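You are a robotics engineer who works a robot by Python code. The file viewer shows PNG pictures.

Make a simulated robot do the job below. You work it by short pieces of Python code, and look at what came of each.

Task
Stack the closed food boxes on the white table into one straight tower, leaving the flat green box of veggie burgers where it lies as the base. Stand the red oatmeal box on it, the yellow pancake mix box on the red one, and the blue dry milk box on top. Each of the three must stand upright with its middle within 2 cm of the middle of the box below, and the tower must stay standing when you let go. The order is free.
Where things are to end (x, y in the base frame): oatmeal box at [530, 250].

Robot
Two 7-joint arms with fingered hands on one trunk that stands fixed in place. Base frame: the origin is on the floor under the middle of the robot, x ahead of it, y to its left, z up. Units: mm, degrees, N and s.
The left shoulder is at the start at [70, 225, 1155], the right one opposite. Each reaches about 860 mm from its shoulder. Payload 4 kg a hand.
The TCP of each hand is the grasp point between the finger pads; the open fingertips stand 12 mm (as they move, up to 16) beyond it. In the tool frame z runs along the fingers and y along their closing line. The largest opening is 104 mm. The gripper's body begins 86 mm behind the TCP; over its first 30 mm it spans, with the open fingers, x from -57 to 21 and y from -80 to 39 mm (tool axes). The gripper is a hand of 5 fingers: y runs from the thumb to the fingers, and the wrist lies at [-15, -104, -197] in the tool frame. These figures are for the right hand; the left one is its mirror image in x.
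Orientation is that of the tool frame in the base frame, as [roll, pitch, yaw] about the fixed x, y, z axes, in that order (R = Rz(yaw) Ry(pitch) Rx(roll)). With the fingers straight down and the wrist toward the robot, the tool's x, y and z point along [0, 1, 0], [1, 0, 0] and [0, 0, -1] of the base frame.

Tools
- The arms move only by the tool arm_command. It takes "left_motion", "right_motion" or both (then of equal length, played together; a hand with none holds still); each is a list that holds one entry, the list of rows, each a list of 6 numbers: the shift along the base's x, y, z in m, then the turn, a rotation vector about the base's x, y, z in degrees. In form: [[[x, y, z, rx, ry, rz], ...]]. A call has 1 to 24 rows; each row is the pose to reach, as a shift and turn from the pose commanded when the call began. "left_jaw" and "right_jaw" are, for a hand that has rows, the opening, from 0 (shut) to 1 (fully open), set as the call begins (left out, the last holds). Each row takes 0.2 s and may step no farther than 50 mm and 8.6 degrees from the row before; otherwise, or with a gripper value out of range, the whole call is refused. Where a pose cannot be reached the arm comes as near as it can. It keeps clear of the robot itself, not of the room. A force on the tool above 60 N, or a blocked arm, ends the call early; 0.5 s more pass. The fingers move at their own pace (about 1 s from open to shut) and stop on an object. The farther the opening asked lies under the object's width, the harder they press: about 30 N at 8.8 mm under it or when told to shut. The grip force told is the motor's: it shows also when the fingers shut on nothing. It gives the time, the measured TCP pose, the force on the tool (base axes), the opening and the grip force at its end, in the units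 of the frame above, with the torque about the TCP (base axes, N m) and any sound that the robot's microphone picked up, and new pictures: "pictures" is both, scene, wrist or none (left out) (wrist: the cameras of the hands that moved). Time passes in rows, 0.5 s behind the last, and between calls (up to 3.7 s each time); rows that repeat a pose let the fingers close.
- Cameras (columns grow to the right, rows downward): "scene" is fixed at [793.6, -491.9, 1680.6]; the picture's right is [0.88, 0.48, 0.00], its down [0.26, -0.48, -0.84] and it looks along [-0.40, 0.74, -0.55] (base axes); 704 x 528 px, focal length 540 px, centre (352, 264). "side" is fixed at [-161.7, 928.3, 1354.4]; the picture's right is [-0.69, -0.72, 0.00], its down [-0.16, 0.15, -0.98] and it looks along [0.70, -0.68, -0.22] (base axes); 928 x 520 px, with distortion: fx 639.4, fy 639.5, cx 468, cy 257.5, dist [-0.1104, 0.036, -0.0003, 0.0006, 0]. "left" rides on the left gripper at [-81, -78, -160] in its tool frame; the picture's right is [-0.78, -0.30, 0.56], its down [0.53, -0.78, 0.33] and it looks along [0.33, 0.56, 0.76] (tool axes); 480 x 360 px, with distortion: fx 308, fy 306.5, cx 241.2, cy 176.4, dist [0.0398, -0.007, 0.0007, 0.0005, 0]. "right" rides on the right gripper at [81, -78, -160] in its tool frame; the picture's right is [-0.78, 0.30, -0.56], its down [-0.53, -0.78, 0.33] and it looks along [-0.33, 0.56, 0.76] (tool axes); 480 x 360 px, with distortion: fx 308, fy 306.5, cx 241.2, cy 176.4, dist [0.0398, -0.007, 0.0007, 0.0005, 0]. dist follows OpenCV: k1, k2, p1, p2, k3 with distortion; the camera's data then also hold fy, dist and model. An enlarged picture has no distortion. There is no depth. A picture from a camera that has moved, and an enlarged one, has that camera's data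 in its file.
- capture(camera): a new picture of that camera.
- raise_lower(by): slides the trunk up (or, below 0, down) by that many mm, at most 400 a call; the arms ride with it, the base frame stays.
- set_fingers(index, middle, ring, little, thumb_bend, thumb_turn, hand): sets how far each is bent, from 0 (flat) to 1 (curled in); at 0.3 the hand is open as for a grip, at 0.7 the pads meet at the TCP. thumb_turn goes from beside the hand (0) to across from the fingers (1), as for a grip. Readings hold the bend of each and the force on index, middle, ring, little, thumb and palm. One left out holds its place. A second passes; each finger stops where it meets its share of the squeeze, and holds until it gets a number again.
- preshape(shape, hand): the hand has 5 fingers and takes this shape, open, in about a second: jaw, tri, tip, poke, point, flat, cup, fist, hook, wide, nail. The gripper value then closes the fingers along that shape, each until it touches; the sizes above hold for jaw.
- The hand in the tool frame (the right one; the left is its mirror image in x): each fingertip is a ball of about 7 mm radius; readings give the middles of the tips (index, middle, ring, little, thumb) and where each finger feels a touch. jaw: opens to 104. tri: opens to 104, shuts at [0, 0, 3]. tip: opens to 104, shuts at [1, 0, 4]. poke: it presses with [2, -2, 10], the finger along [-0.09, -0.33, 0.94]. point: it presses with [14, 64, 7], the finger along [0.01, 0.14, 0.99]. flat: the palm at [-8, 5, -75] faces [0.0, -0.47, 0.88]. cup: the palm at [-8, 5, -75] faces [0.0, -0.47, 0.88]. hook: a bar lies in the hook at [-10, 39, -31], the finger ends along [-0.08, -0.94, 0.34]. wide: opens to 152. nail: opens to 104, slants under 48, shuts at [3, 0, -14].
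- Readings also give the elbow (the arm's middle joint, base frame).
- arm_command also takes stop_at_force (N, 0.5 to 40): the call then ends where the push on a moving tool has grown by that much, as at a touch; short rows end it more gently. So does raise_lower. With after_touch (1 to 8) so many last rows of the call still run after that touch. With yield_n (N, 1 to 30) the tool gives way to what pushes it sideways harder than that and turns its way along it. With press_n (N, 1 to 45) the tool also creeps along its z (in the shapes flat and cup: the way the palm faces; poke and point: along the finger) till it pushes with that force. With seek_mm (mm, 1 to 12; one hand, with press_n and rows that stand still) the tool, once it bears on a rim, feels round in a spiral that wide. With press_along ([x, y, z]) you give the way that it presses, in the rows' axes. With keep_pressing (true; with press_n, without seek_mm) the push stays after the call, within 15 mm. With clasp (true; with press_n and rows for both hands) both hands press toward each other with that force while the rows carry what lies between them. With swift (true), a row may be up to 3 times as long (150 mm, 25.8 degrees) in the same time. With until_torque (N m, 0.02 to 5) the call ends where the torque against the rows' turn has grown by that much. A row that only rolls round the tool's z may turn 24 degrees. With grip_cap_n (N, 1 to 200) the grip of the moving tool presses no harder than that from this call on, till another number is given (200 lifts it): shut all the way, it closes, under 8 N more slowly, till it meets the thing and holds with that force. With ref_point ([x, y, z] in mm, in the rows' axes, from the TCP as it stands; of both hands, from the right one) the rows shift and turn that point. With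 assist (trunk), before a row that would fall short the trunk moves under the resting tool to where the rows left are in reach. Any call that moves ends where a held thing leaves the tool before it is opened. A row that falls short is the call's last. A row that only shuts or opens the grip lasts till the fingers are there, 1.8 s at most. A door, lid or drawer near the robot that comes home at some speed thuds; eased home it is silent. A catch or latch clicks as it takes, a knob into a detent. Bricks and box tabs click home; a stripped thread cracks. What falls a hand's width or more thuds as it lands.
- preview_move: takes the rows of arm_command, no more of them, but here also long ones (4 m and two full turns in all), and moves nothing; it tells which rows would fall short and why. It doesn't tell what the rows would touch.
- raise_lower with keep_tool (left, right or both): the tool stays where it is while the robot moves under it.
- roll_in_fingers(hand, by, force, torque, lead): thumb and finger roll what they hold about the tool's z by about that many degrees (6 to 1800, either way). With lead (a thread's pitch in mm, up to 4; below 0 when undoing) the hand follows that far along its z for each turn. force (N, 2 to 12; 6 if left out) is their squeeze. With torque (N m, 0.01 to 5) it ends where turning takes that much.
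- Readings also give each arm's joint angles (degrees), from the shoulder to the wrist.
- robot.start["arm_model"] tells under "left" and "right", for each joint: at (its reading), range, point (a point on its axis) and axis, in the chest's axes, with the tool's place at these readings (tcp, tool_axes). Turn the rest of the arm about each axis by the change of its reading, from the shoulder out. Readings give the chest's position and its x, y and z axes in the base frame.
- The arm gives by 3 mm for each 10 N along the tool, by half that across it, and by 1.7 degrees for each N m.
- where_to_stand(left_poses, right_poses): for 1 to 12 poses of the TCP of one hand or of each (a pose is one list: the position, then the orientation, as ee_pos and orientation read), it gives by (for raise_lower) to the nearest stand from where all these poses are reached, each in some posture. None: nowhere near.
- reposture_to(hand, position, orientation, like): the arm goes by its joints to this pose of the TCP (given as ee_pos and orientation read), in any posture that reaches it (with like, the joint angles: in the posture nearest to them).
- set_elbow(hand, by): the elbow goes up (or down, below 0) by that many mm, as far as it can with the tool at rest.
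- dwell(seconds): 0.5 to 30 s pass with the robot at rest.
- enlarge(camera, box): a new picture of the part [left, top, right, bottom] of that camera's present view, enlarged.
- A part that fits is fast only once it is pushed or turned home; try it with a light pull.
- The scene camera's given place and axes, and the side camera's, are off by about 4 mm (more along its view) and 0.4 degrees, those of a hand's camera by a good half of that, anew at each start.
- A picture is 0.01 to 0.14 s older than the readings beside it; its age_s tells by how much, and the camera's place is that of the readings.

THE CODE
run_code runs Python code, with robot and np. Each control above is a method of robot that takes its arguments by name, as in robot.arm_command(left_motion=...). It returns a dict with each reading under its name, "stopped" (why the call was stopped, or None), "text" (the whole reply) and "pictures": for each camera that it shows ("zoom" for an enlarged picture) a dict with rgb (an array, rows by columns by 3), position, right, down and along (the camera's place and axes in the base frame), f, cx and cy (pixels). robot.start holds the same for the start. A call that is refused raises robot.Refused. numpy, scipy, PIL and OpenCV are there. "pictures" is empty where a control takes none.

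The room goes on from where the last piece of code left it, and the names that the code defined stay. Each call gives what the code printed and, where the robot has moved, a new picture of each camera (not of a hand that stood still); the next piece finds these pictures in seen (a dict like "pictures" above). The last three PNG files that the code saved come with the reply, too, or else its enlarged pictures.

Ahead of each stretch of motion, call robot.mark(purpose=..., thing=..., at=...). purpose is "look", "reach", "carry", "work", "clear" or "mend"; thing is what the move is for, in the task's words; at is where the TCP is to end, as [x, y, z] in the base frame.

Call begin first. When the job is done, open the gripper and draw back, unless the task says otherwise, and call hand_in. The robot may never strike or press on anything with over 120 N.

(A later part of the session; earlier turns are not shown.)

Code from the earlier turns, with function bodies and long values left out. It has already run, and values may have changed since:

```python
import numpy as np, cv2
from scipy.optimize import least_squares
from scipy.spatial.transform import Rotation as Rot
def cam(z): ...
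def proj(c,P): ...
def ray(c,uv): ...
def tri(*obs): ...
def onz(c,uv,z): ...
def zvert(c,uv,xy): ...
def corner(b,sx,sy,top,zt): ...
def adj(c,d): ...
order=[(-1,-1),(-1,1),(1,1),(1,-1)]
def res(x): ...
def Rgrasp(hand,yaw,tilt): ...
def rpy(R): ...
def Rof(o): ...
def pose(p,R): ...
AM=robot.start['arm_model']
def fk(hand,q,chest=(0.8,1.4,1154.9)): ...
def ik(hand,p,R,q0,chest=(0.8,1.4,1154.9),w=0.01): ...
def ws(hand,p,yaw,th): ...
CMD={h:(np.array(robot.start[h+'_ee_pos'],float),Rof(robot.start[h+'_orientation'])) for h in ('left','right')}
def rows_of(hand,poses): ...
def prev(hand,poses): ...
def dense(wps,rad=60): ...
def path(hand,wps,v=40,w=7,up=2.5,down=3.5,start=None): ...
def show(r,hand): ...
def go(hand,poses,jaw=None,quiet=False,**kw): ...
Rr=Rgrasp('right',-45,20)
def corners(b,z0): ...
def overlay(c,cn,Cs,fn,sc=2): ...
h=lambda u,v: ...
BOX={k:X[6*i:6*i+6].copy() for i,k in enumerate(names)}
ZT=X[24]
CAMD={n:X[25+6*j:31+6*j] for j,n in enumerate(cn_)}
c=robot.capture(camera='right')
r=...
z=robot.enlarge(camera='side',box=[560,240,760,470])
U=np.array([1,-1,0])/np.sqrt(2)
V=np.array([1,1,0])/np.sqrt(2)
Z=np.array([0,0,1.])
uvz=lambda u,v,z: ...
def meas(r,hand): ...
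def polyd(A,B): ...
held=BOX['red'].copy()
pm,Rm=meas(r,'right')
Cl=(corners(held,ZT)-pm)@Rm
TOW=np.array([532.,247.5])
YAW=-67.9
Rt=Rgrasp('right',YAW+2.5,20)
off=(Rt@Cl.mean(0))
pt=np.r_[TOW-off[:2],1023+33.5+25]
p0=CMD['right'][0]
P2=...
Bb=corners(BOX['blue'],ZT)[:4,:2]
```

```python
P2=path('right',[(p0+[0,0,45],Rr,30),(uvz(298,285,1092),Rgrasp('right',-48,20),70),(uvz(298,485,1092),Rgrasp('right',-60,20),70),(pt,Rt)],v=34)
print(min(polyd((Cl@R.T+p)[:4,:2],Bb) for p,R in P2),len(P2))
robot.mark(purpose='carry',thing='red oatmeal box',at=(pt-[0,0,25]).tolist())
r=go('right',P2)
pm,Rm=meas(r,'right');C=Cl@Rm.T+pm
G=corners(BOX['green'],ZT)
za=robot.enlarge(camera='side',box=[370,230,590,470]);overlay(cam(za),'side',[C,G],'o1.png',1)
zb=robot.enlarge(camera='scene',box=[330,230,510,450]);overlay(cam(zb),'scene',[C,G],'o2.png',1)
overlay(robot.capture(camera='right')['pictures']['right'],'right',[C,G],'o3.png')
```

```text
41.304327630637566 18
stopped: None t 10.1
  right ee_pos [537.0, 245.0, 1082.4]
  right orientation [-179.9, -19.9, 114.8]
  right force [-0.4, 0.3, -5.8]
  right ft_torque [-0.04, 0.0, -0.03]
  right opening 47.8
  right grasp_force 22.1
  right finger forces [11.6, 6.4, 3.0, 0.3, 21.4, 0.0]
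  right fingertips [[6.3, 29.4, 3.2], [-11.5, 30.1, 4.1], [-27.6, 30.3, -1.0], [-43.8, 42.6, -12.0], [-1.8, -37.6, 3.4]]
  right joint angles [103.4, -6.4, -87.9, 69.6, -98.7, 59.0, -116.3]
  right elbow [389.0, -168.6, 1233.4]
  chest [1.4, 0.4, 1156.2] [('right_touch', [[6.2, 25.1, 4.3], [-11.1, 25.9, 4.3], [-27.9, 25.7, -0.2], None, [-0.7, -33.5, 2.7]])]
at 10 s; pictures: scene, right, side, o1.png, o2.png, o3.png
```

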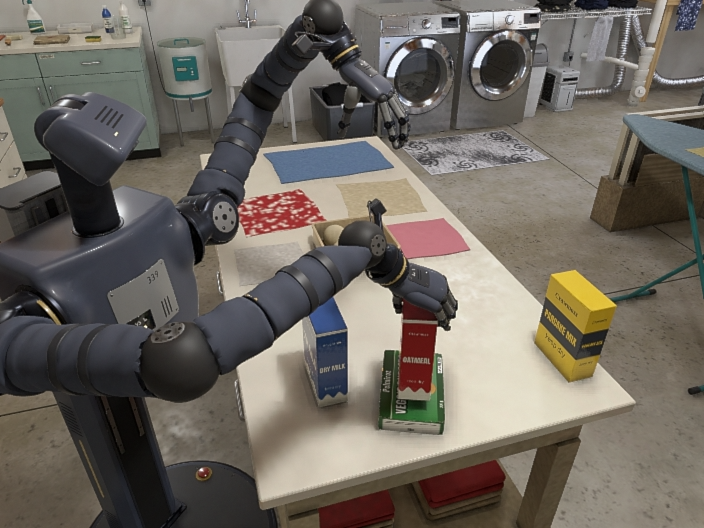

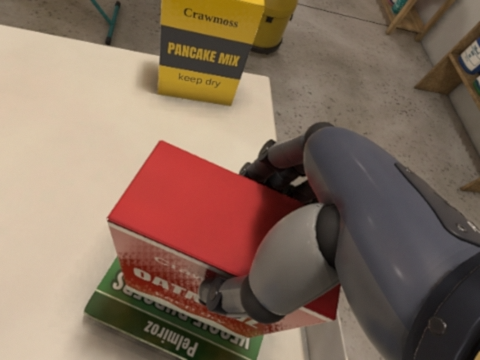

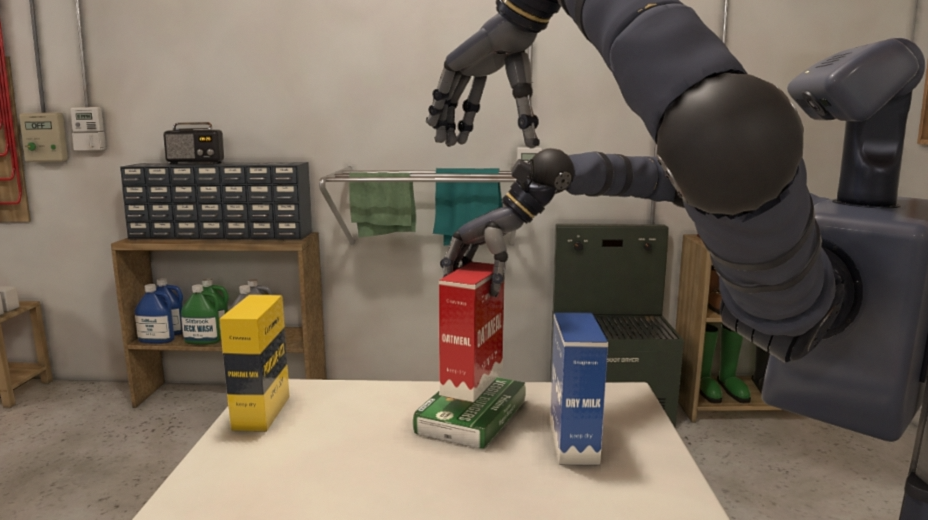

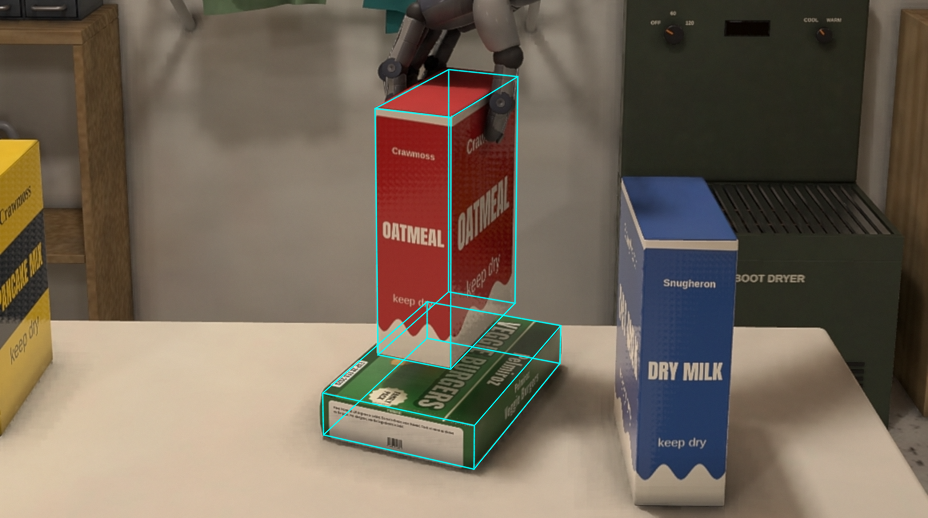

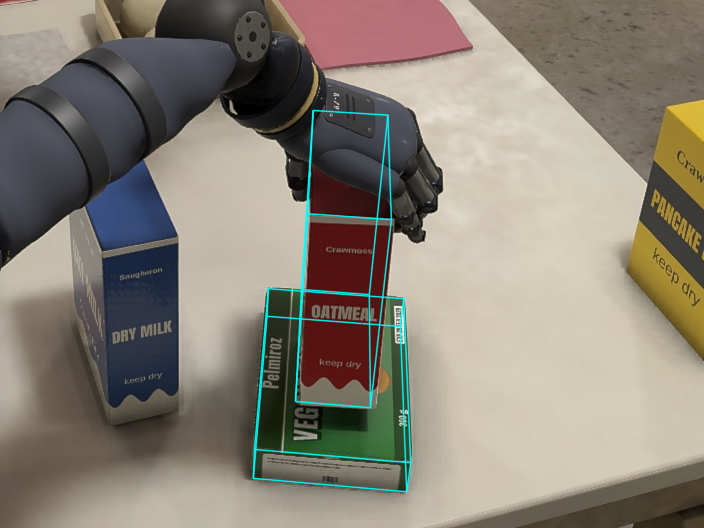

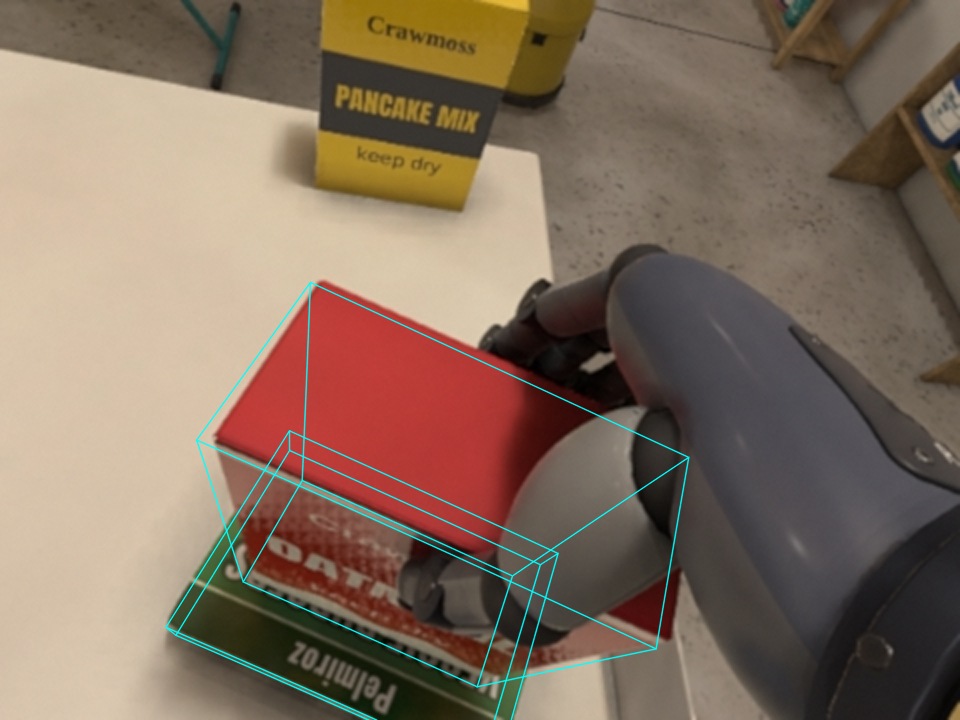

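```python
from scipy.ndimage import map_coordinates, gaussian_filter
DIM=np.array([129.4,58.5,187.6])
def bc(x,dim=DIM):
    R=Rot.from_euler('xyz',[x[3],x[4],x[5]],degrees=True).as_matrix()
    L=np.array([[sx*dim[0]/2,sy*dim[1]/2,(t-.5)*dim[2]] for t in (0,1) for sx,sy in order])
    return L@R.T+x[:3]
FACES=[(0,1,2,3),(4,5,6,7),(0,1,5,4),(1,2,6,5),(2,3,7,6),(3,0,4,7)]
def vis_edges(C,o):
    cen=C.mean(0);E=set()
    for F in FACES:
        m=C[list(F)].mean(0);n=m-cen;n/=np.linalg.norm(n);d=o-m
        if n@d/np.linalg.norm(d)>0.03:
            for i in range(4):E.add(tuple(sorted((F[i],F[(i+1)%4]))))
    return sorted(E)
def edgefit(x,views,dim=DIM,wins=(6,4,3,2.5),upright=False):
    x=np.array(x,float);V_=[]
    for c,cn in views:
        V_.append((adj(c,CAMD[cn]),[gaussian_filter(c['rgb'][...,k].astype(float),0.8) for k in range(3)],1. if cn in('scene','side') else .7))
    for W in wins:
        M=[];C=bc(x,dim)
        for vi,(ca,im,wt) in enumerate(V_):
            H,Wd=im[0].shape
            for a,b in vis_edges(C,ca['position']):
                for t in np.linspace(.06,.94,14):
                    P=C[a]*(1-t)+C[b]*t;uv,uv2=proj(ca,[P,P+(C[b]-C[a])*.01]);d=uv2-uv;d/=np.linalg.norm(d);n=np.array([-d[1],d[0]])
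                    if not(8<uv[0]<Wd-8 and 8<uv[1]<H-8):continue
                    s=np.arange(-W-.5,W+.51,.25);pts=uv+s[:,None]*n
                    col=np.array([sum(map_coordinates(I,(pts+k*d)[:,::-1].T,order=1) for k in(-2,0,2))/3 for I in im]).T
                    g=np.linalg.norm(col[4:]-col[:-4],axis=1);ss=s[2:-2]
                    pk=[i for i in range(1,len(g)-1) if g[i]>=g[i-1] and g[i]>g[i+1] and g[i]>6]
                    if not pk:continue
                    i=max(pk,key=lambda i:min(g[i],30)*np.exp(-.5*(ss[i]/W)**2))
                    M.append((vi,a,b,t,uv+ss[i]*n,n,wt))
        def rs(y):
            C=bc(y,dim);out=[]
            for vi,(ca,_,wt) in enumerate(V_):
                m=[q for q in M if q[0]==vi]
                if not m: continue
                uv=proj(ca,np.array([C[q[1]]*(1-q[3])+C[q[2]]*q[3] for q in m]))
                out.append(wt*np.sum((uv-np.array([q[4] for q in m]))*np.array([q[5] for q in m]),1))
            if upright: out.append(y[3:5]*30)
            return np.concatenate(out)
        f=least_squares(rs,x,loss='cauchy',f_scale=.8);x=f.x
    print('fit',np.round(x,2).tolist(),'n',len(M),'median',np.median(np.abs(f.fun)).round(2))
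    return x
def ptfit(x,pts,dim=DIM):
    f=least_squares(lambda y:np.concatenate([proj(adj(c,CAMD[cn]),bc(y,dim)[i])[0]-uv for c,cn,i,uv in pts]),np.array(x,float));print('pt',np.round(f.x,2).tolist(),f.fun);return f.x
rc2=robot.capture(camera='right')['pictures']['right']
xr=ptfit(np.r_[C.mean(0),0,0,YAW],[(cam(za),'side',5,(375,108)),(cam(za),'side',4,(449,117)),(cam(za),'side',1,(377,354)),(cam(za),'side',0,(450,368)),
 (cam(zb),'scene',7,(309,216)),(cam(zb),'scene',6,(395,221)),(cam(zb),'scene',3,(299,402)),(cam(zb),'scene',2,(376,408)),(rc2,'right',5,h(321,281)),(rc2,'right',4,h(215,438)),(rc2,'right',7,h(672,640))])
xr2=edgefit(xr,[(cam(za),'side'),(cam(zb),'scene')],wins=(3,2.5,2))
xr=edgefit(xr,[(cam(za),'side'),(cam(zb),'scene'),(rc2,'right')],wins=(3,2.5,2))
overlay(cam(za),'side',[bc(xr)],'o1.png',1);overlay(cam(zb),'scene',[bc(xr)],'o2.png',1);overlay(rc2,'right',[bc(xr)],'o3.png')
print(bc(xr))
```

```text
pt [534.31, 245.92, 1012.41, -0.06, -0.02, -67.31] [-1.1 -1.2  1.1 -1.6 -0.5 -1.2 -0.4 -1.2  2.5  0.2  0.7  0.5 -0.2  2.2 -1.7  1.8 -0.1  0.1 -1.6  0.7 -2.4  0.5]
fit [533.67, 245.91, 1012.87, 0.47, -0.66, -67.08] n 184 median 0.29
fit [533.98, 245.76, 1012.86, 0.41, -0.66, -67.1] n 237 median 0.43
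[[ 482.9  293.2  918.1]
 [ 536.8  316.   918.5]
 [ 587.1  196.8  920. ]
 [ 533.3  174.   919.6]
 [ 480.8  294.7 1105.7]
 [ 534.7  317.5 1106.1]
 [ 585.1  198.3 1107.6]
 [ 531.2  175.5 1107.2]]
at 10 s; pictures: o1.png, o2.png, o3.png
```

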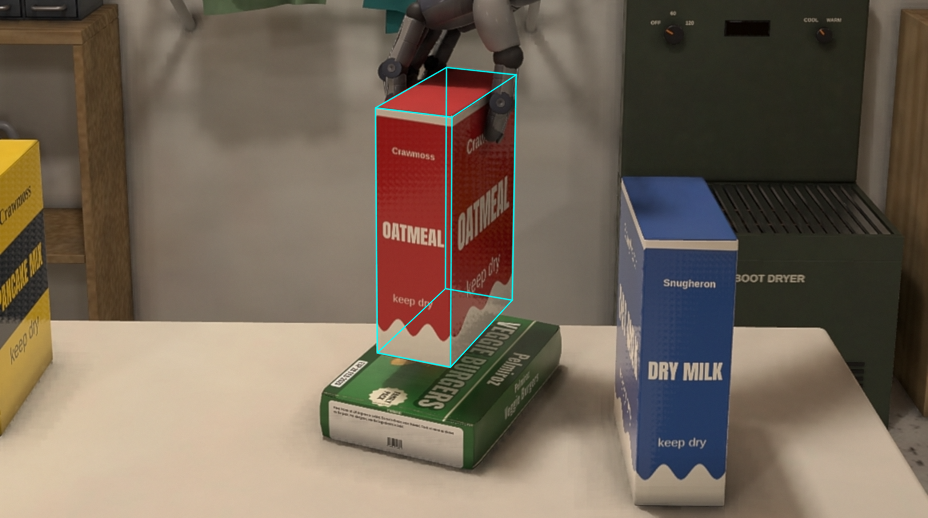

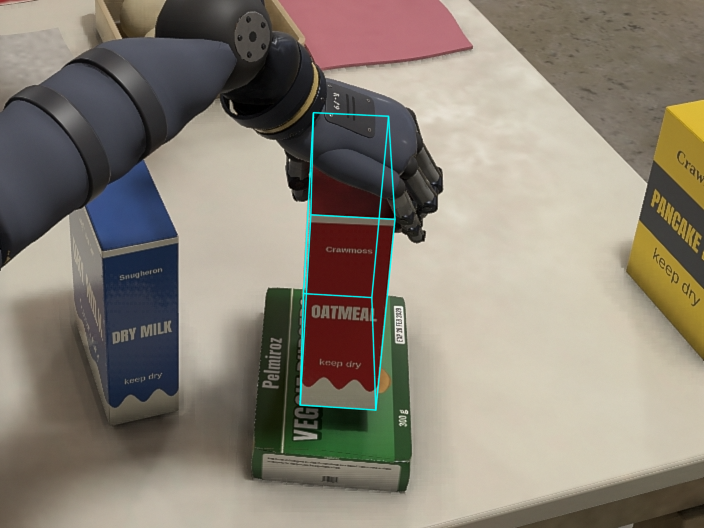

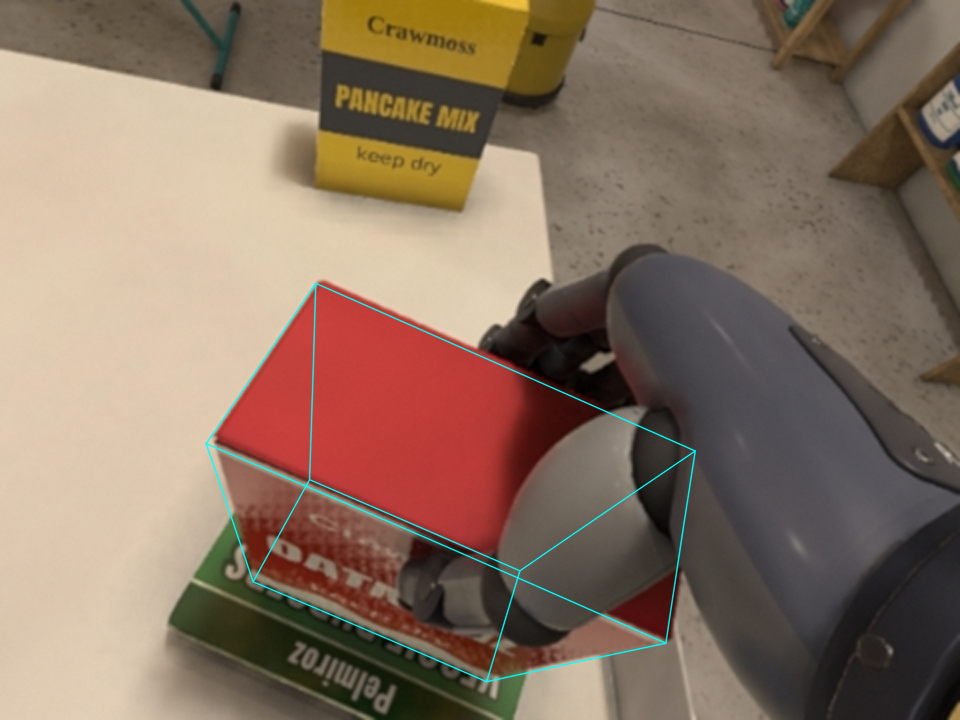

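```python
def lower(hand,dxy,dzs,R=None,force=4):
    p0,R0=CMD[hand];R=R0 if R is None else R;rv=Rot.from_matrix(R@R0.T).as_rotvec()
    zs=np.cumsum(dzs);P=[]
    for i,zz in enumerate(zs):
        t=min(1,(i+1)/4)
        P.append((p0+np.r_[np.array(dxy)*t,-zz],Rot.from_rotvec(rv*t).as_matrix()@R0))
    return go(hand,P,stop_at_force=force)
robot.mark(purpose='carry',thing='red oatmeal box',at=[536,246.5,1056])
r=lower('right',(-2,1.5),[4,5,5,4,3,2,1.5,1.5,1.5,1.5,1.5,1.5],R=Rot.from_euler('z',-.7,degrees=True).as_matrix()@CMD['right'][1])
print(r['text'])
def look(x,boxes,wins=(5,3,2.5,2),**kw):
    za=cam(robot.enlarge(camera='side',box=boxes[0]));zb=cam(robot.enlarge(camera='scene',box=boxes[1]))
    x=edgefit(x,[(za,'side'),(zb,'scene')],wins=wins,**kw)
    overlay(za,'side',[bc(x)],'o1.png',1);overlay(zb,'scene',[bc(x)],'o2.png',1);return x,za,zb
xr,za,zb=look(xr+np.r_[meas(r,'right')[0]-pm,0,0,-.7],([370,230,590,470],[330,230,510,450]));print(bc(xr)[:4])
```

```text
stopped: stopped in row 9 (right hand): the force on the tool changed by as much as was asked; the commanded pose now lies on the row's line, as far along as the tool got t 12.4
  right ee_pos [536.4, 244.0, 1060.7]
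  right orientation [-180.0, -19.9, 114.3]
  right force [-0.1, 0.4, -4.6]
  right ft_torque [0.05, 0.0, -0.02]
  right opening 48.4
  right grasp_force 21.8
  right finger forces [12.2, 6.9, 2.6, 0.0, 21.2, 0.1]
  right fingertips [[6.3, 29.4, 3.2], [-11.5, 30.1, 4.1], [-27.6, 30.3, -1.0], [-42.0, 38.0, -11.6], [0.3, -38.1, 3.4]]
  right joint angles [101.7, -6.1, -89.8, 71.5, -101.1, 57.4, -113.6]
  right elbow [391.8, -170.2, 1219.6]
  chest [1.3, 0.2, 1156.2] [('right_touch', [[5.9, 26.7, 4.0], [-11.3, 25.0, 4.3], [-27.1, 25.2, 0.3], None, [-0.3, -33.0, 2.4]])]
time_s: 12.4
left_ee_pos: [355.5, 387.2, 1326.8]
left_orientation: [-179.9, 0.0, 90.0]
left_force: [0.1, 0.6, 0.0]
left_ft_torque: [0.0, -0.03, -0.02]
left_opening: 103.4
left_grasp_force: 0.1
left_shape: jaw
left_bend: [0.3, 0.3, 0.3, 0.3, 0.3, 0.97]
left_finger forces: [0.0, 0.0, 0.1, 0.0, 0.0, 0.0]
left_fingertips: [[-6.4, 58.3, 3.2], [11.1, 59.5, 4.4], [27.9, 59.8, 0.5], [43.4, 57.1, -18.8], [-0.2, -59.3, 1.9]]
left_joint angles: [19.9, 122.4, 26.2, 99.0, 121.3, -90.6, 21.5]
left_elbow: [21.9, 500.1, 1334.7]
right_ee_pos: [536.4, 244.0, 1060.7]
right_orientation: [-180.0, -19.9, 114.3]
right_force: [-0.1, 0.4, -4.6]
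right_ft_torque: [0.05, 0.0, -0.02]
right_opening: 48.4
right_grasp_force: 21.8
right_shape: jaw
right_bend: [0.52, 0.52, 0.53, 0.48, 0.51, 1.0]
right_finger forces: [12.2, 6.9, 2.6, 0.0, 21.2, 0.1]
right_fingertips: [[6.3, 29.4, 3.2], [-11.5, 30.1, 4.1], [-27.6, 30.3, -1.0], [-42.0, 38.0, -11.6], [0.3, -38.1, 3.4]]
right_touch: [[5.9, 26.7, 4.0], [-11.3, 25.0, 4.3], [-27.1, 25.2, 0.3], -, [-0.3, -33.0, 2.4]]
right_joint angles: [101.7, -6.1, -89.8, 71.5, -101.1, 57.4, -113.6]
right_elbow: [391.8, -170.2, 1219.6]
right joints allow a turn about the tool's z of: [40.0, -40.0]
trunk travel left (down, up): [-651.0, 289.0]
chest position: [1.3, 0.2, 1156.2]
chest axes: [[1.0, 0.0, -0.0006], [0.0, 1.0, -0.0003], [0.0006, 0.0003, 1.0]]
stopped in row 9 (right hand): the force on the tool changed by as much as was asked; the commanded pose now lies on the row's line, as far along as the tool got
fit [530.9, 246.82, 990.1, 0.2, -0.06, -68.08] n 182 median 0.28
[[480.  296.  896.1]
 [534.2 317.8 896.3]
 [582.5 197.8 896.5]
 [528.3 175.9 896.3]]
at 12 s; pictures: scene, right, side, o1.png, o2.png
```

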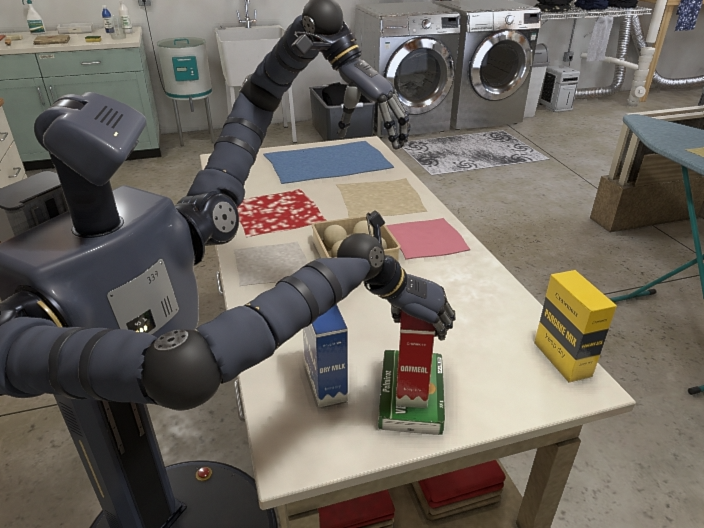

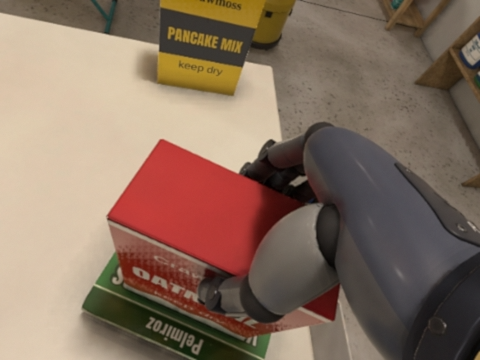

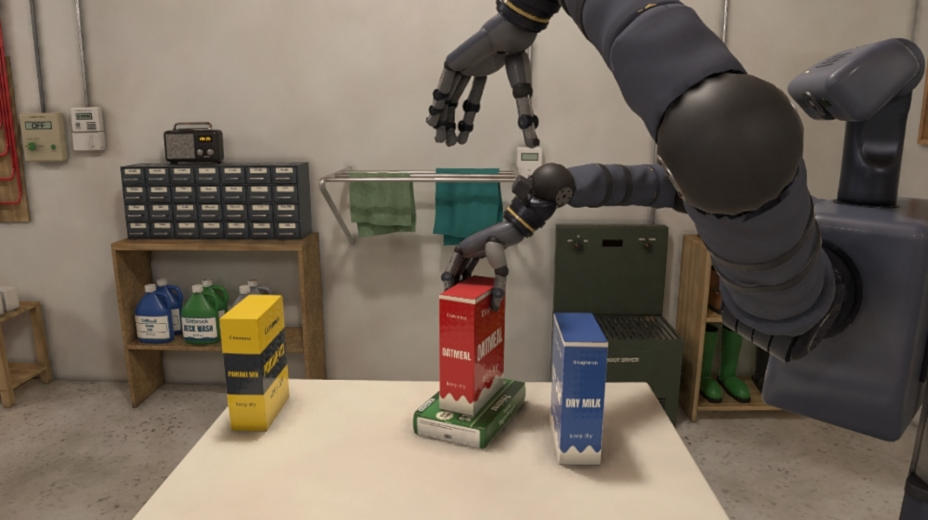

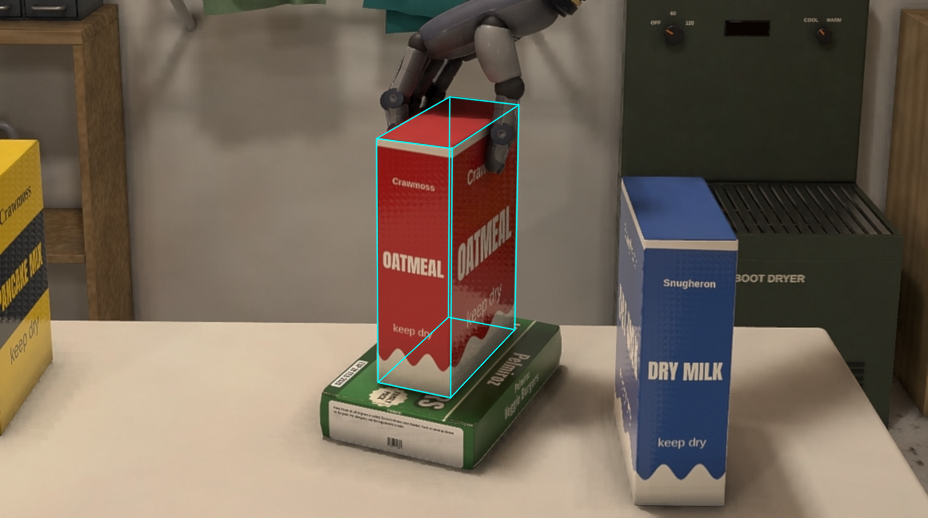

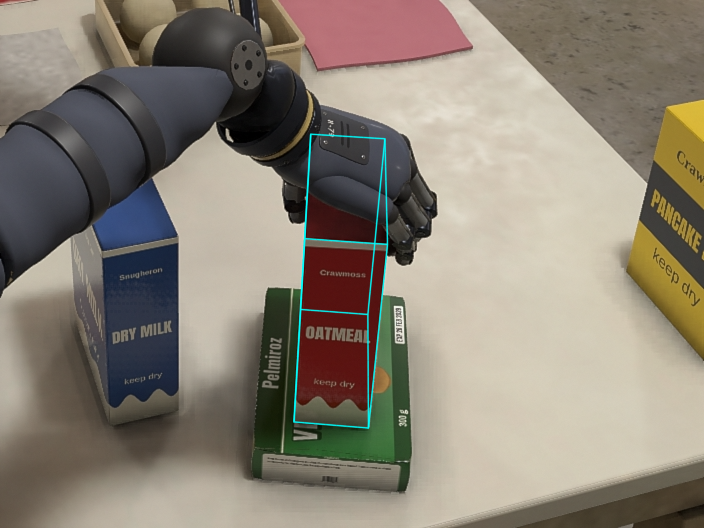

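```python
p0,R0=CMD['right']
pb=np.r_[BOX['blue'][:2],1024]+2*U+3.5*V;Rb=Rgrasp('right',-45,20)
robot.mark(purpose='clear',thing='red oatmeal box',at=(p0+[0,0,75]).tolist())
r=go('right',[(p0-[0,0,1],R0)]*3,jaw=1)
xr,za,zb=look(xr,([370,230,590,470],[330,230,510,450]));print(bc(xr)[:4])
p0,R0=CMD['right']
P3=path('right',[(p0+[0,0,90],R0,45),(pb+[0,0,120],Rb,50),(pb,Rb)],v=38)
for p,R in P3:print(p,rpy(R))
print(prev('right',P3))
```

```text
stopped: None t 18.4
  right ee_pos [534.6, 247.7, 1060.5]
  right orientation [180.0, -19.8, 113.8]
  right force [0.2, 0.0, 0.0]
  right ft_torque [0.03, -0.01, -0.02]
  right opening 97.1
  right grasp_force 0.3
  right finger forces [0.1, 0.0, 0.1, 0.0, 0.1, 0.1]
  right fingertips [[5.9, 59.0, 2.9], [-11.5, 59.1, 4.9], [-28.4, 60.2, 0.4], [-43.3, 56.8, -18.9], [0.5, -59.7, 1.4]]
  right joint angles [101.8, -6.3, -90.0, 71.6, -101.6, 57.4, -112.6]
  right elbow [387.4, -168.3, 1222.7]
  chest [0.2, 0.7, 1156.5] []
fit [531.04, 247.31, 989.72, -0.08, -0.03, -68.03] n 187 median 0.26
[[479.6 296.3 895.9]
 [533.9 318.2 895.8]
 [582.3 198.2 895.9]
 [528.  176.3 896. ]]
[ 536.4  244.  1066.8] [180.  -19.9 114.3]
[ 536.4  244.  1087.9] [180.  -19.9 114.3]
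[ 534.5  243.5 1121.3] [-180.   -19.9  114.5]
[ 512.4  237.7 1145.9] [-180.   -19.9  117.2]
[ 478.5  228.9 1147.8] [-180.   -19.9  121.2]
[ 444.4  220.  1146.7] [-180.   -20.   125.3]
[ 410.3  211.1 1145.5] [-180.   -20.   129.4]
[ 378.5  202.8 1134.4] [-180.   -20.   133.2]
[ 364.2  199.  1103.4] [-180.   -20.   134.9]
[ 363.7  198.9 1069.4] [180. -20. 135.]
[ 363.7  198.9 1044.2] [180. -20. 135.]
[ 363.7  198.9 1029. ] [180. -20. 135.]
[ 363.7  198.9 1024. ] [180. -20. 135.]
every row is in reach
right fingertips at the last pose, as now bent (base frame): [[399.0, 247.0, 1022.0], [410.0, 236.0, 1016.0], [423.0, 225.0, 1014.0], [436.0, 208.0, 1026.0], [319.0, 159.0, 1022.0]]
at 21 s; pictures: scene, right, side, o1.png, o2.png
```

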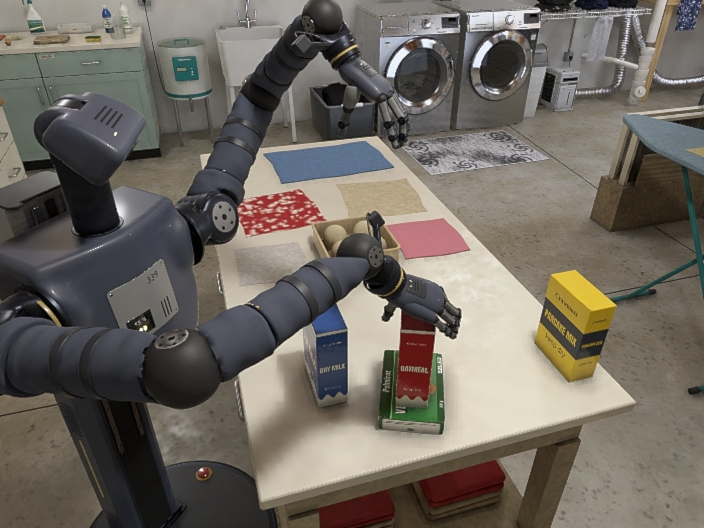

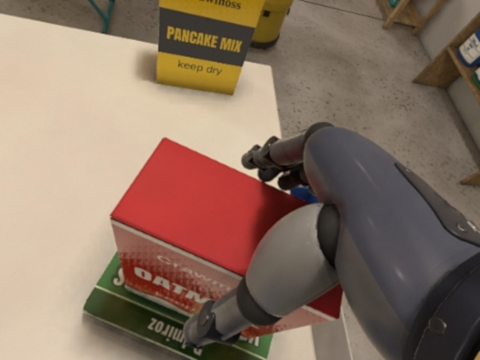

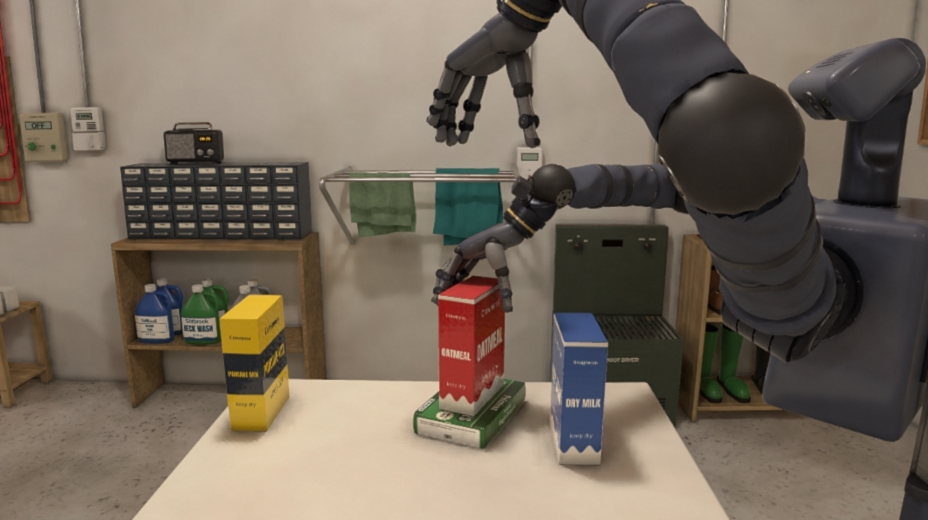

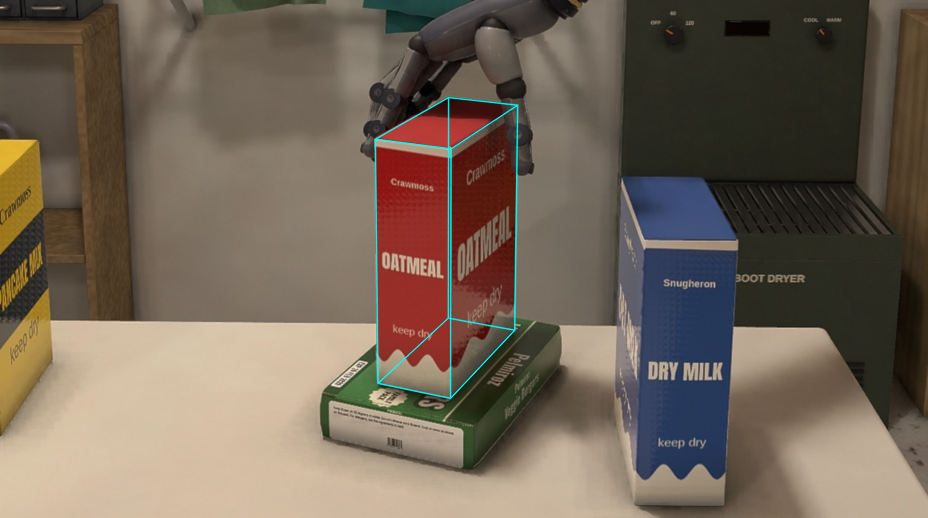

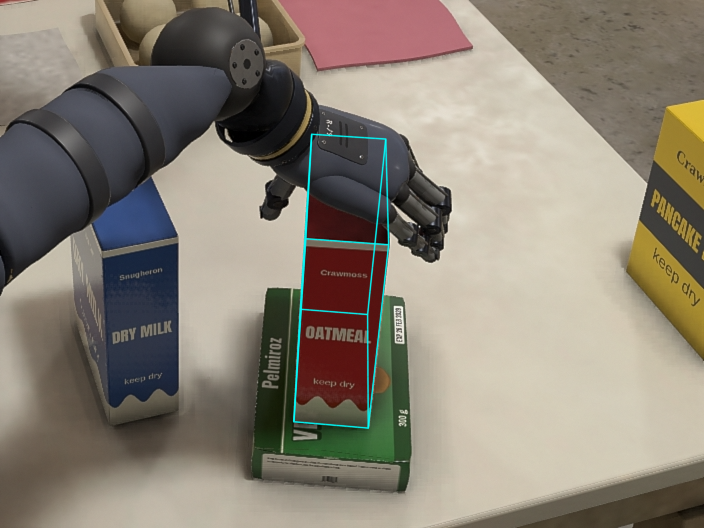

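```python
XR=xr.copy()
CMD['right']=(np.array([534.8,246.2,1060.]),Rgrasp('right',-66.0,19.9))
p0,R0=CMD['right']
P3=path('right',[(p0+[0,0,90],R0,45),(pb+[0,0,120],Rb,50),(pb,Rb)],v=38)
robot.mark(purpose='reach',thing='blue dry milk box',at=pb.tolist())
r=go('right',P3)
rc3=robot.capture(camera='right')['pictures']['right']
overlay(rc3,'right',[corners(BOX['blue'],ZT),bc(XR),corners(BOX['yellow'],ZT)],'o3.png')
z=robot.enlarge(camera='side',box=[400,230,680,480]);overlay(cam(z),'side',[corners(BOX['blue'],ZT),bc(XR)],'o2.png',1)
print(r['left_joint angles'],r['left_ee_pos'],r['left_orientation'])
```

```text
stopped: None t 25.6
  right ee_pos [362.7, 198.8, 1021.6]
  right orientation [-179.9, -20.1, 135.0]
  right force [-0.1, -0.2, 0.0]
  right ft_torque [0.0, 0.0, 0.0]
  right opening 97.1
  right grasp_force 0.0
  right finger forces [0.0, 0.0, 0.0, 0.0, 0.1, 0.0]
  right fingertips [[5.9, 59.0, 2.9], [-11.5, 59.1, 4.9], [-28.4, 60.2, 0.4], [-43.3, 56.8, -18.9], [0.5, -59.7, 1.4]]
  right joint angles [101.1, 6.0, -91.1, 108.9, -106.1, 53.2, -106.0]
  right elbow [394.2, -239.8, 1216.8]
  chest [1.0, -0.2, 1154.7] []
[19.7, 122.5, 26.3, 98.8, 121.4, -90.7, 21.4] [356.4, 387.4, 1325.5] [-179.9, 0.0, 90.0]
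at 28 s; pictures: scene, right, side, o3.png, o2.png
```

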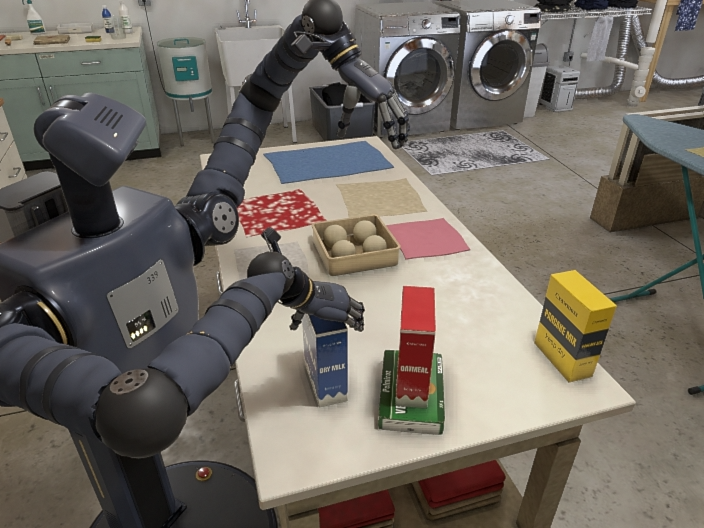

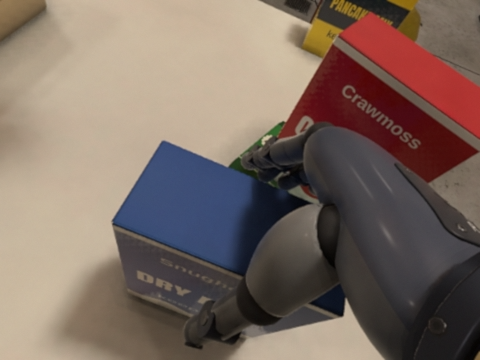

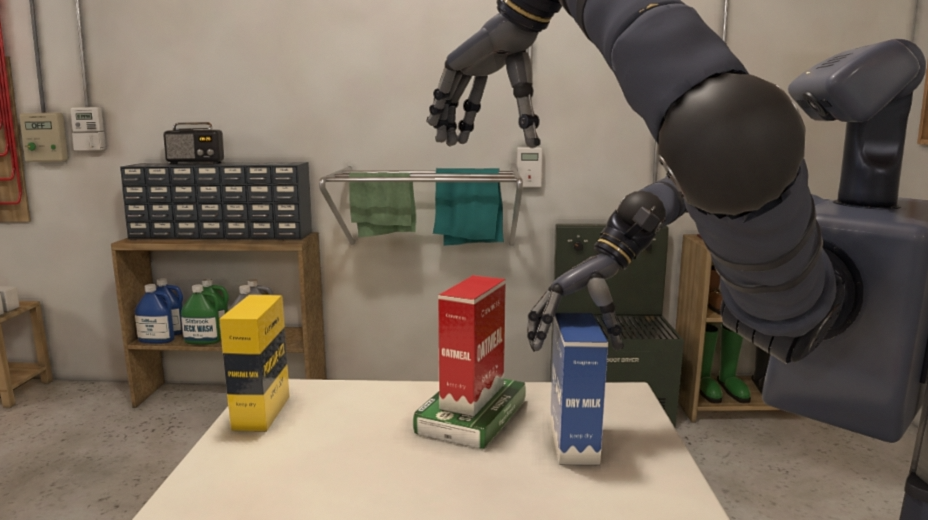

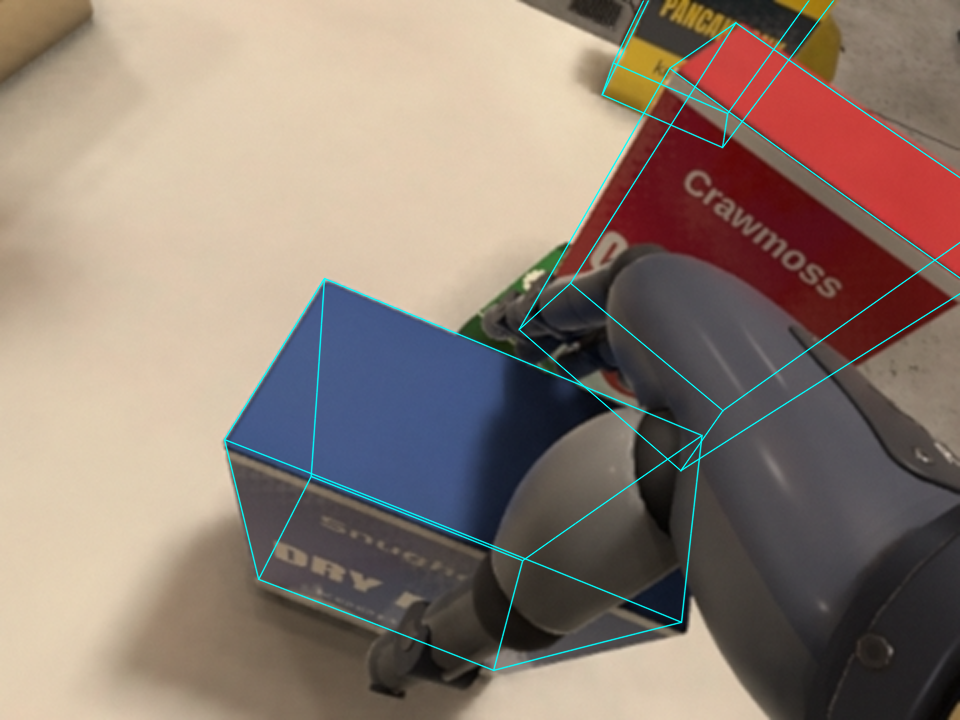

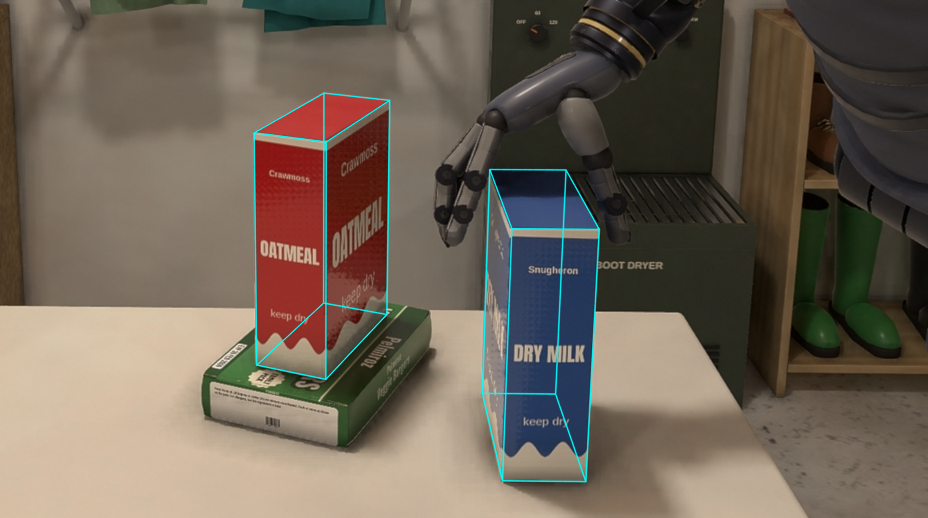

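```python
qL=np.array(r['left_joint angles'])
TH=38;Ry=Rgrasp('left',-45,TH)
py=np.r_[BOX['yellow'][:2],ZT+188-22]-6*U+3.5*V
ppre=py-45*U+72*Z
print(py,ppre,rpy(Ry))
print(prev('left',[(ppre,Ry),(py,Ry)]))
for q2 in (20,35,50,65,80,95):
    lo,hi=np.array(AM['left']['range']).T
    def rr(q,p):
        P,Q,_=fk('left',q);return np.r_[P-p,3*np.degrees(Rot.from_matrix(Q@Ry.T).as_rotvec()),.3*(q[1]-q2)]
    s=least_squares(rr,[70,q2,-25,45,54,-53,40],bounds=(lo,hi),args=(ppre,));q=s.x
    qg,e=ik('left',py,Ry,q)
    pth=np.array([fk('left',qL+(q-qL)*t)[0] for t in np.linspace(0,1,7)])
    print(q2,q,np.abs(s.fun).max().round(1),'elbow',fk('left',q)[2][3],'grasp',qg,round(e,1));print(pth.round().tolist())
```

```text
[ 781.3  508.1 1026. ] [ 749.4  539.9 1098. ] [180.  38. 135.]
left hand would fall short: row 2 (row 2: joint 1, 5 at its end (1 is at the shoulder); short by 20.0 mm and 0.0 degrees; another posture of the arm reaches the last pose; with assist the robot looks for a place from which the rows are in reach)
left fingertips at the last pose, as now bent (base frame): [[827.0, 544.0, 1028.0], [818.0, 554.0, 1017.0], [808.0, 566.0, 1009.0], [789.0, 580.0, 1015.0], [740.0, 465.0, 1025.0]]
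20 [ 84.4  20.   45.9  39.  -15.  -73.   11.6] 0.0 elbow [ 375.7  352.5 1138.9] grasp [ 78.4  16.8  47.3  35.8 -13.9 -63.7  12.8] 0.0
[[357.0, 388.0, 1326.0], [372.0, 521.0, 1387.0], [376.0, 662.0, 1379.0], [415.0, 763.0, 1299.0], [511.0, 779.0, 1192.0], [638.0, 697.0, 1114.0], [749.0, 540.0, 1098.0]]
35 [ 77.3  35.   -0.2  39.   28.4 -71.   29.7] 0.0 elbow [ 338.8  415.4 1115. ] grasp [ 71.8  30.7  -0.3  35.9  27.8 -61.8  30.8] 0.0
[[357.0, 388.0, 1326.0], [386.0, 505.0, 1347.0], [420.0, 612.0, 1318.0], [478.0, 680.0, 1252.0], [563.0, 689.0, 1176.0], [661.0, 637.0, 1119.0], [749.0, 540.0, 1098.0]]
50 [ 89.4  50.  -61.7  39.   75.6 -56.3  42.3] 0.0 elbow [ 296.4  467.6 1162.1] grasp [ 82.7  44.9 -62.4  35.9  75.1 -47.9  44.2] 0.0
[[357.0, 388.0, 1326.0], [392.0, 494.0, 1315.0], [440.0, 579.0, 1262.0], [509.0, 621.0, 1189.0], [593.0, 617.0, 1123.0], [677.0, 582.0, 1088.0], [749.0, 540.0, 1098.0]]
65 [ 99.9  51.9 -90.   39.5  94.9 -48.9  43.5] 3.9 elbow [ 286.6  473.7 1192.6] grasp [ 91.9  46.5 -90.2  35.9  95.6 -41.   45. ] 0.0
[[357.0, 388.0, 1326.0], [393.0, 492.0, 1302.0], [447.0, 568.0, 1237.0], [521.0, 596.0, 1157.0], [605.0, 583.0, 1092.0], [684.0, 556.0, 1066.0], [749.0, 540.0, 1098.0]]
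80 [ 99.8  52.2 -90.   40.1  94.6 -48.7  43.9] 8.3 elbow [ 285.5  474.7 1192.3] grasp [ 91.8  46.5 -90.1  35.9  95.5 -41.   45. ] 0.0
[[357.0, 388.0, 1326.0], [393.0, 492.0, 1302.0], [447.0, 567.0, 1237.0], [521.0, 596.0, 1157.0], [605.0, 583.0, 1092.0], [683.0, 556.0, 1066.0], [749.0, 540.0, 1098.0]]
95 [ 99.8  52.5 -90.   40.6  94.4 -48.5  44.2] 12.8 elbow [ 284.3  475.8 1191.9] grasp [ 91.8  46.5 -90.   35.9  95.5 -41.   45. ] 0.0
[[357.0, 388.0, 1326.0], [393.0, 491.0, 1302.0], [447.0, 567.0, 1238.0], [521.0, 596.0, 1158.0], [604.0, 583.0, 1093.0], [683.0, 556.0, 1067.0], [748.0, 540.0, 1098.0]]
at 30 s; pictures: scene, side
```

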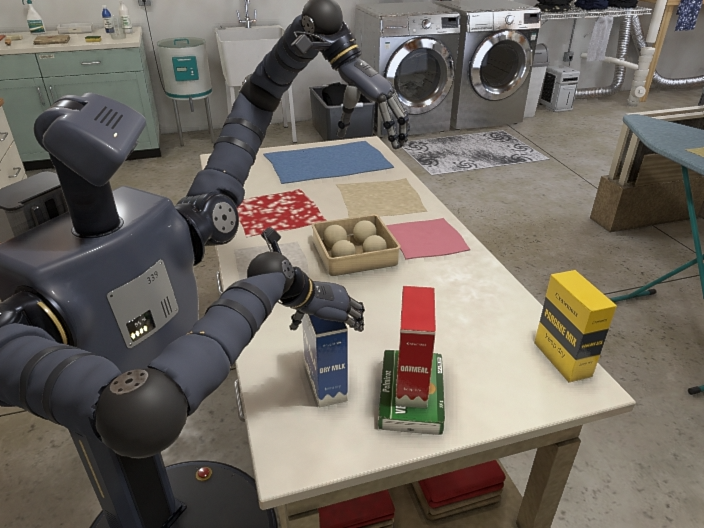

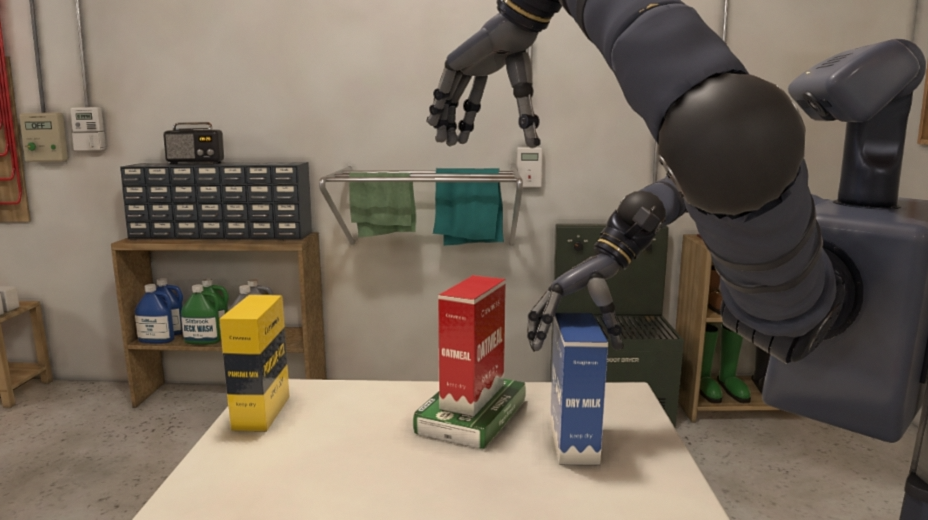

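```python
ppre=py-65*U+92*Z
q2=48
s=least_squares(rr,[85,q2,-50,45,70,-56,40],bounds=(lo,hi),args=(ppre,));qpre=s.x
tips=np.array(robot.start['left_fingertips'])
def dbox(P,b,z0):
    u=np.array([np.cos(np.radians(b[2])),np.sin(np.radians(b[2])),0]);v=np.array([-u[1],u[0],0])
    d=np.abs((P-np.r_[b[:2],z0+b[5]/2])@np.c_[u,v,Z])-b[3:]/2
    return np.linalg.norm(np.maximum(d,0),axis=-1)
mn=1e9
for t in np.linspace(0,1,41):
    p,R,pts=fk('left',qL+(qpre-qL)*t);mn=min(mn,dbox(tips@R.T+p,BOX['yellow'],ZT).min())
print(qpre,ppre,'min tip distance',mn)
assert mn>40
robot.mark(purpose='reach',thing='yellow pancake mix box',at=py.tolist())
r=robot.reposture_to(hand='left',position=ppre.tolist(),orientation=rpy(Ry).tolist(),like=qpre.tolist())
show(r,'left');CMD['left']=(ppre.copy(),Ry)
lc=robot.capture(camera='left')['pictures']['left']
overlay(lc,'left',[corners(BOX['yellow'],ZT),bc(XR)],'o3.png')
P4=path('left',[(py-8*U+25*Z,Ry,25),(py,Ry)],v=30,up=1.5,down=3)
print(prev('left',P4))
```

```text
[ 84.5  48.  -39.   39.3  60.5 -64.7  38.3] [ 735.3  554.  1118. ] min tip distance 68.23955331221318
stopped: None t 34.8
  left ee_pos [736.8, 553.7, 1118.6]
  left orientation [180.0, 38.1, 134.8]
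  left force [0.6, 0.1, 0.1]
  left ft_torque [-0.01, 0.0, -0.04]
  left opening 103.6
  left grasp_force 0.0
  left finger forces [0.0, 0.0, 0.1, 0.1, 0.0, 0.0]
  left fingertips [[-6.4, 58.3, 3.2], [11.1, 59.5, 4.4], [27.9, 59.8, 0.5], [43.4, 57.1, -18.8], [-0.2, -59.3, 1.9]]
  left joint angles [82.5, 46.4, -32.1, 38.7, 55.9, -65.8, 36.4]
  left elbow [305.3, 456.2, 1147.1]
  chest [0.1, 0.3, 1159.8] []
every row is in reach
left fingertips at the last pose, as now bent (base frame): [[827.0, 544.0, 1027.0], [819.0, 554.0, 1016.0], [808.0, 566.0, 1009.0], [789.0, 581.0, 1015.0], [740.0, 465.0, 1024.0]]
at 37 s; pictures: scene, left, side, o3.png
```

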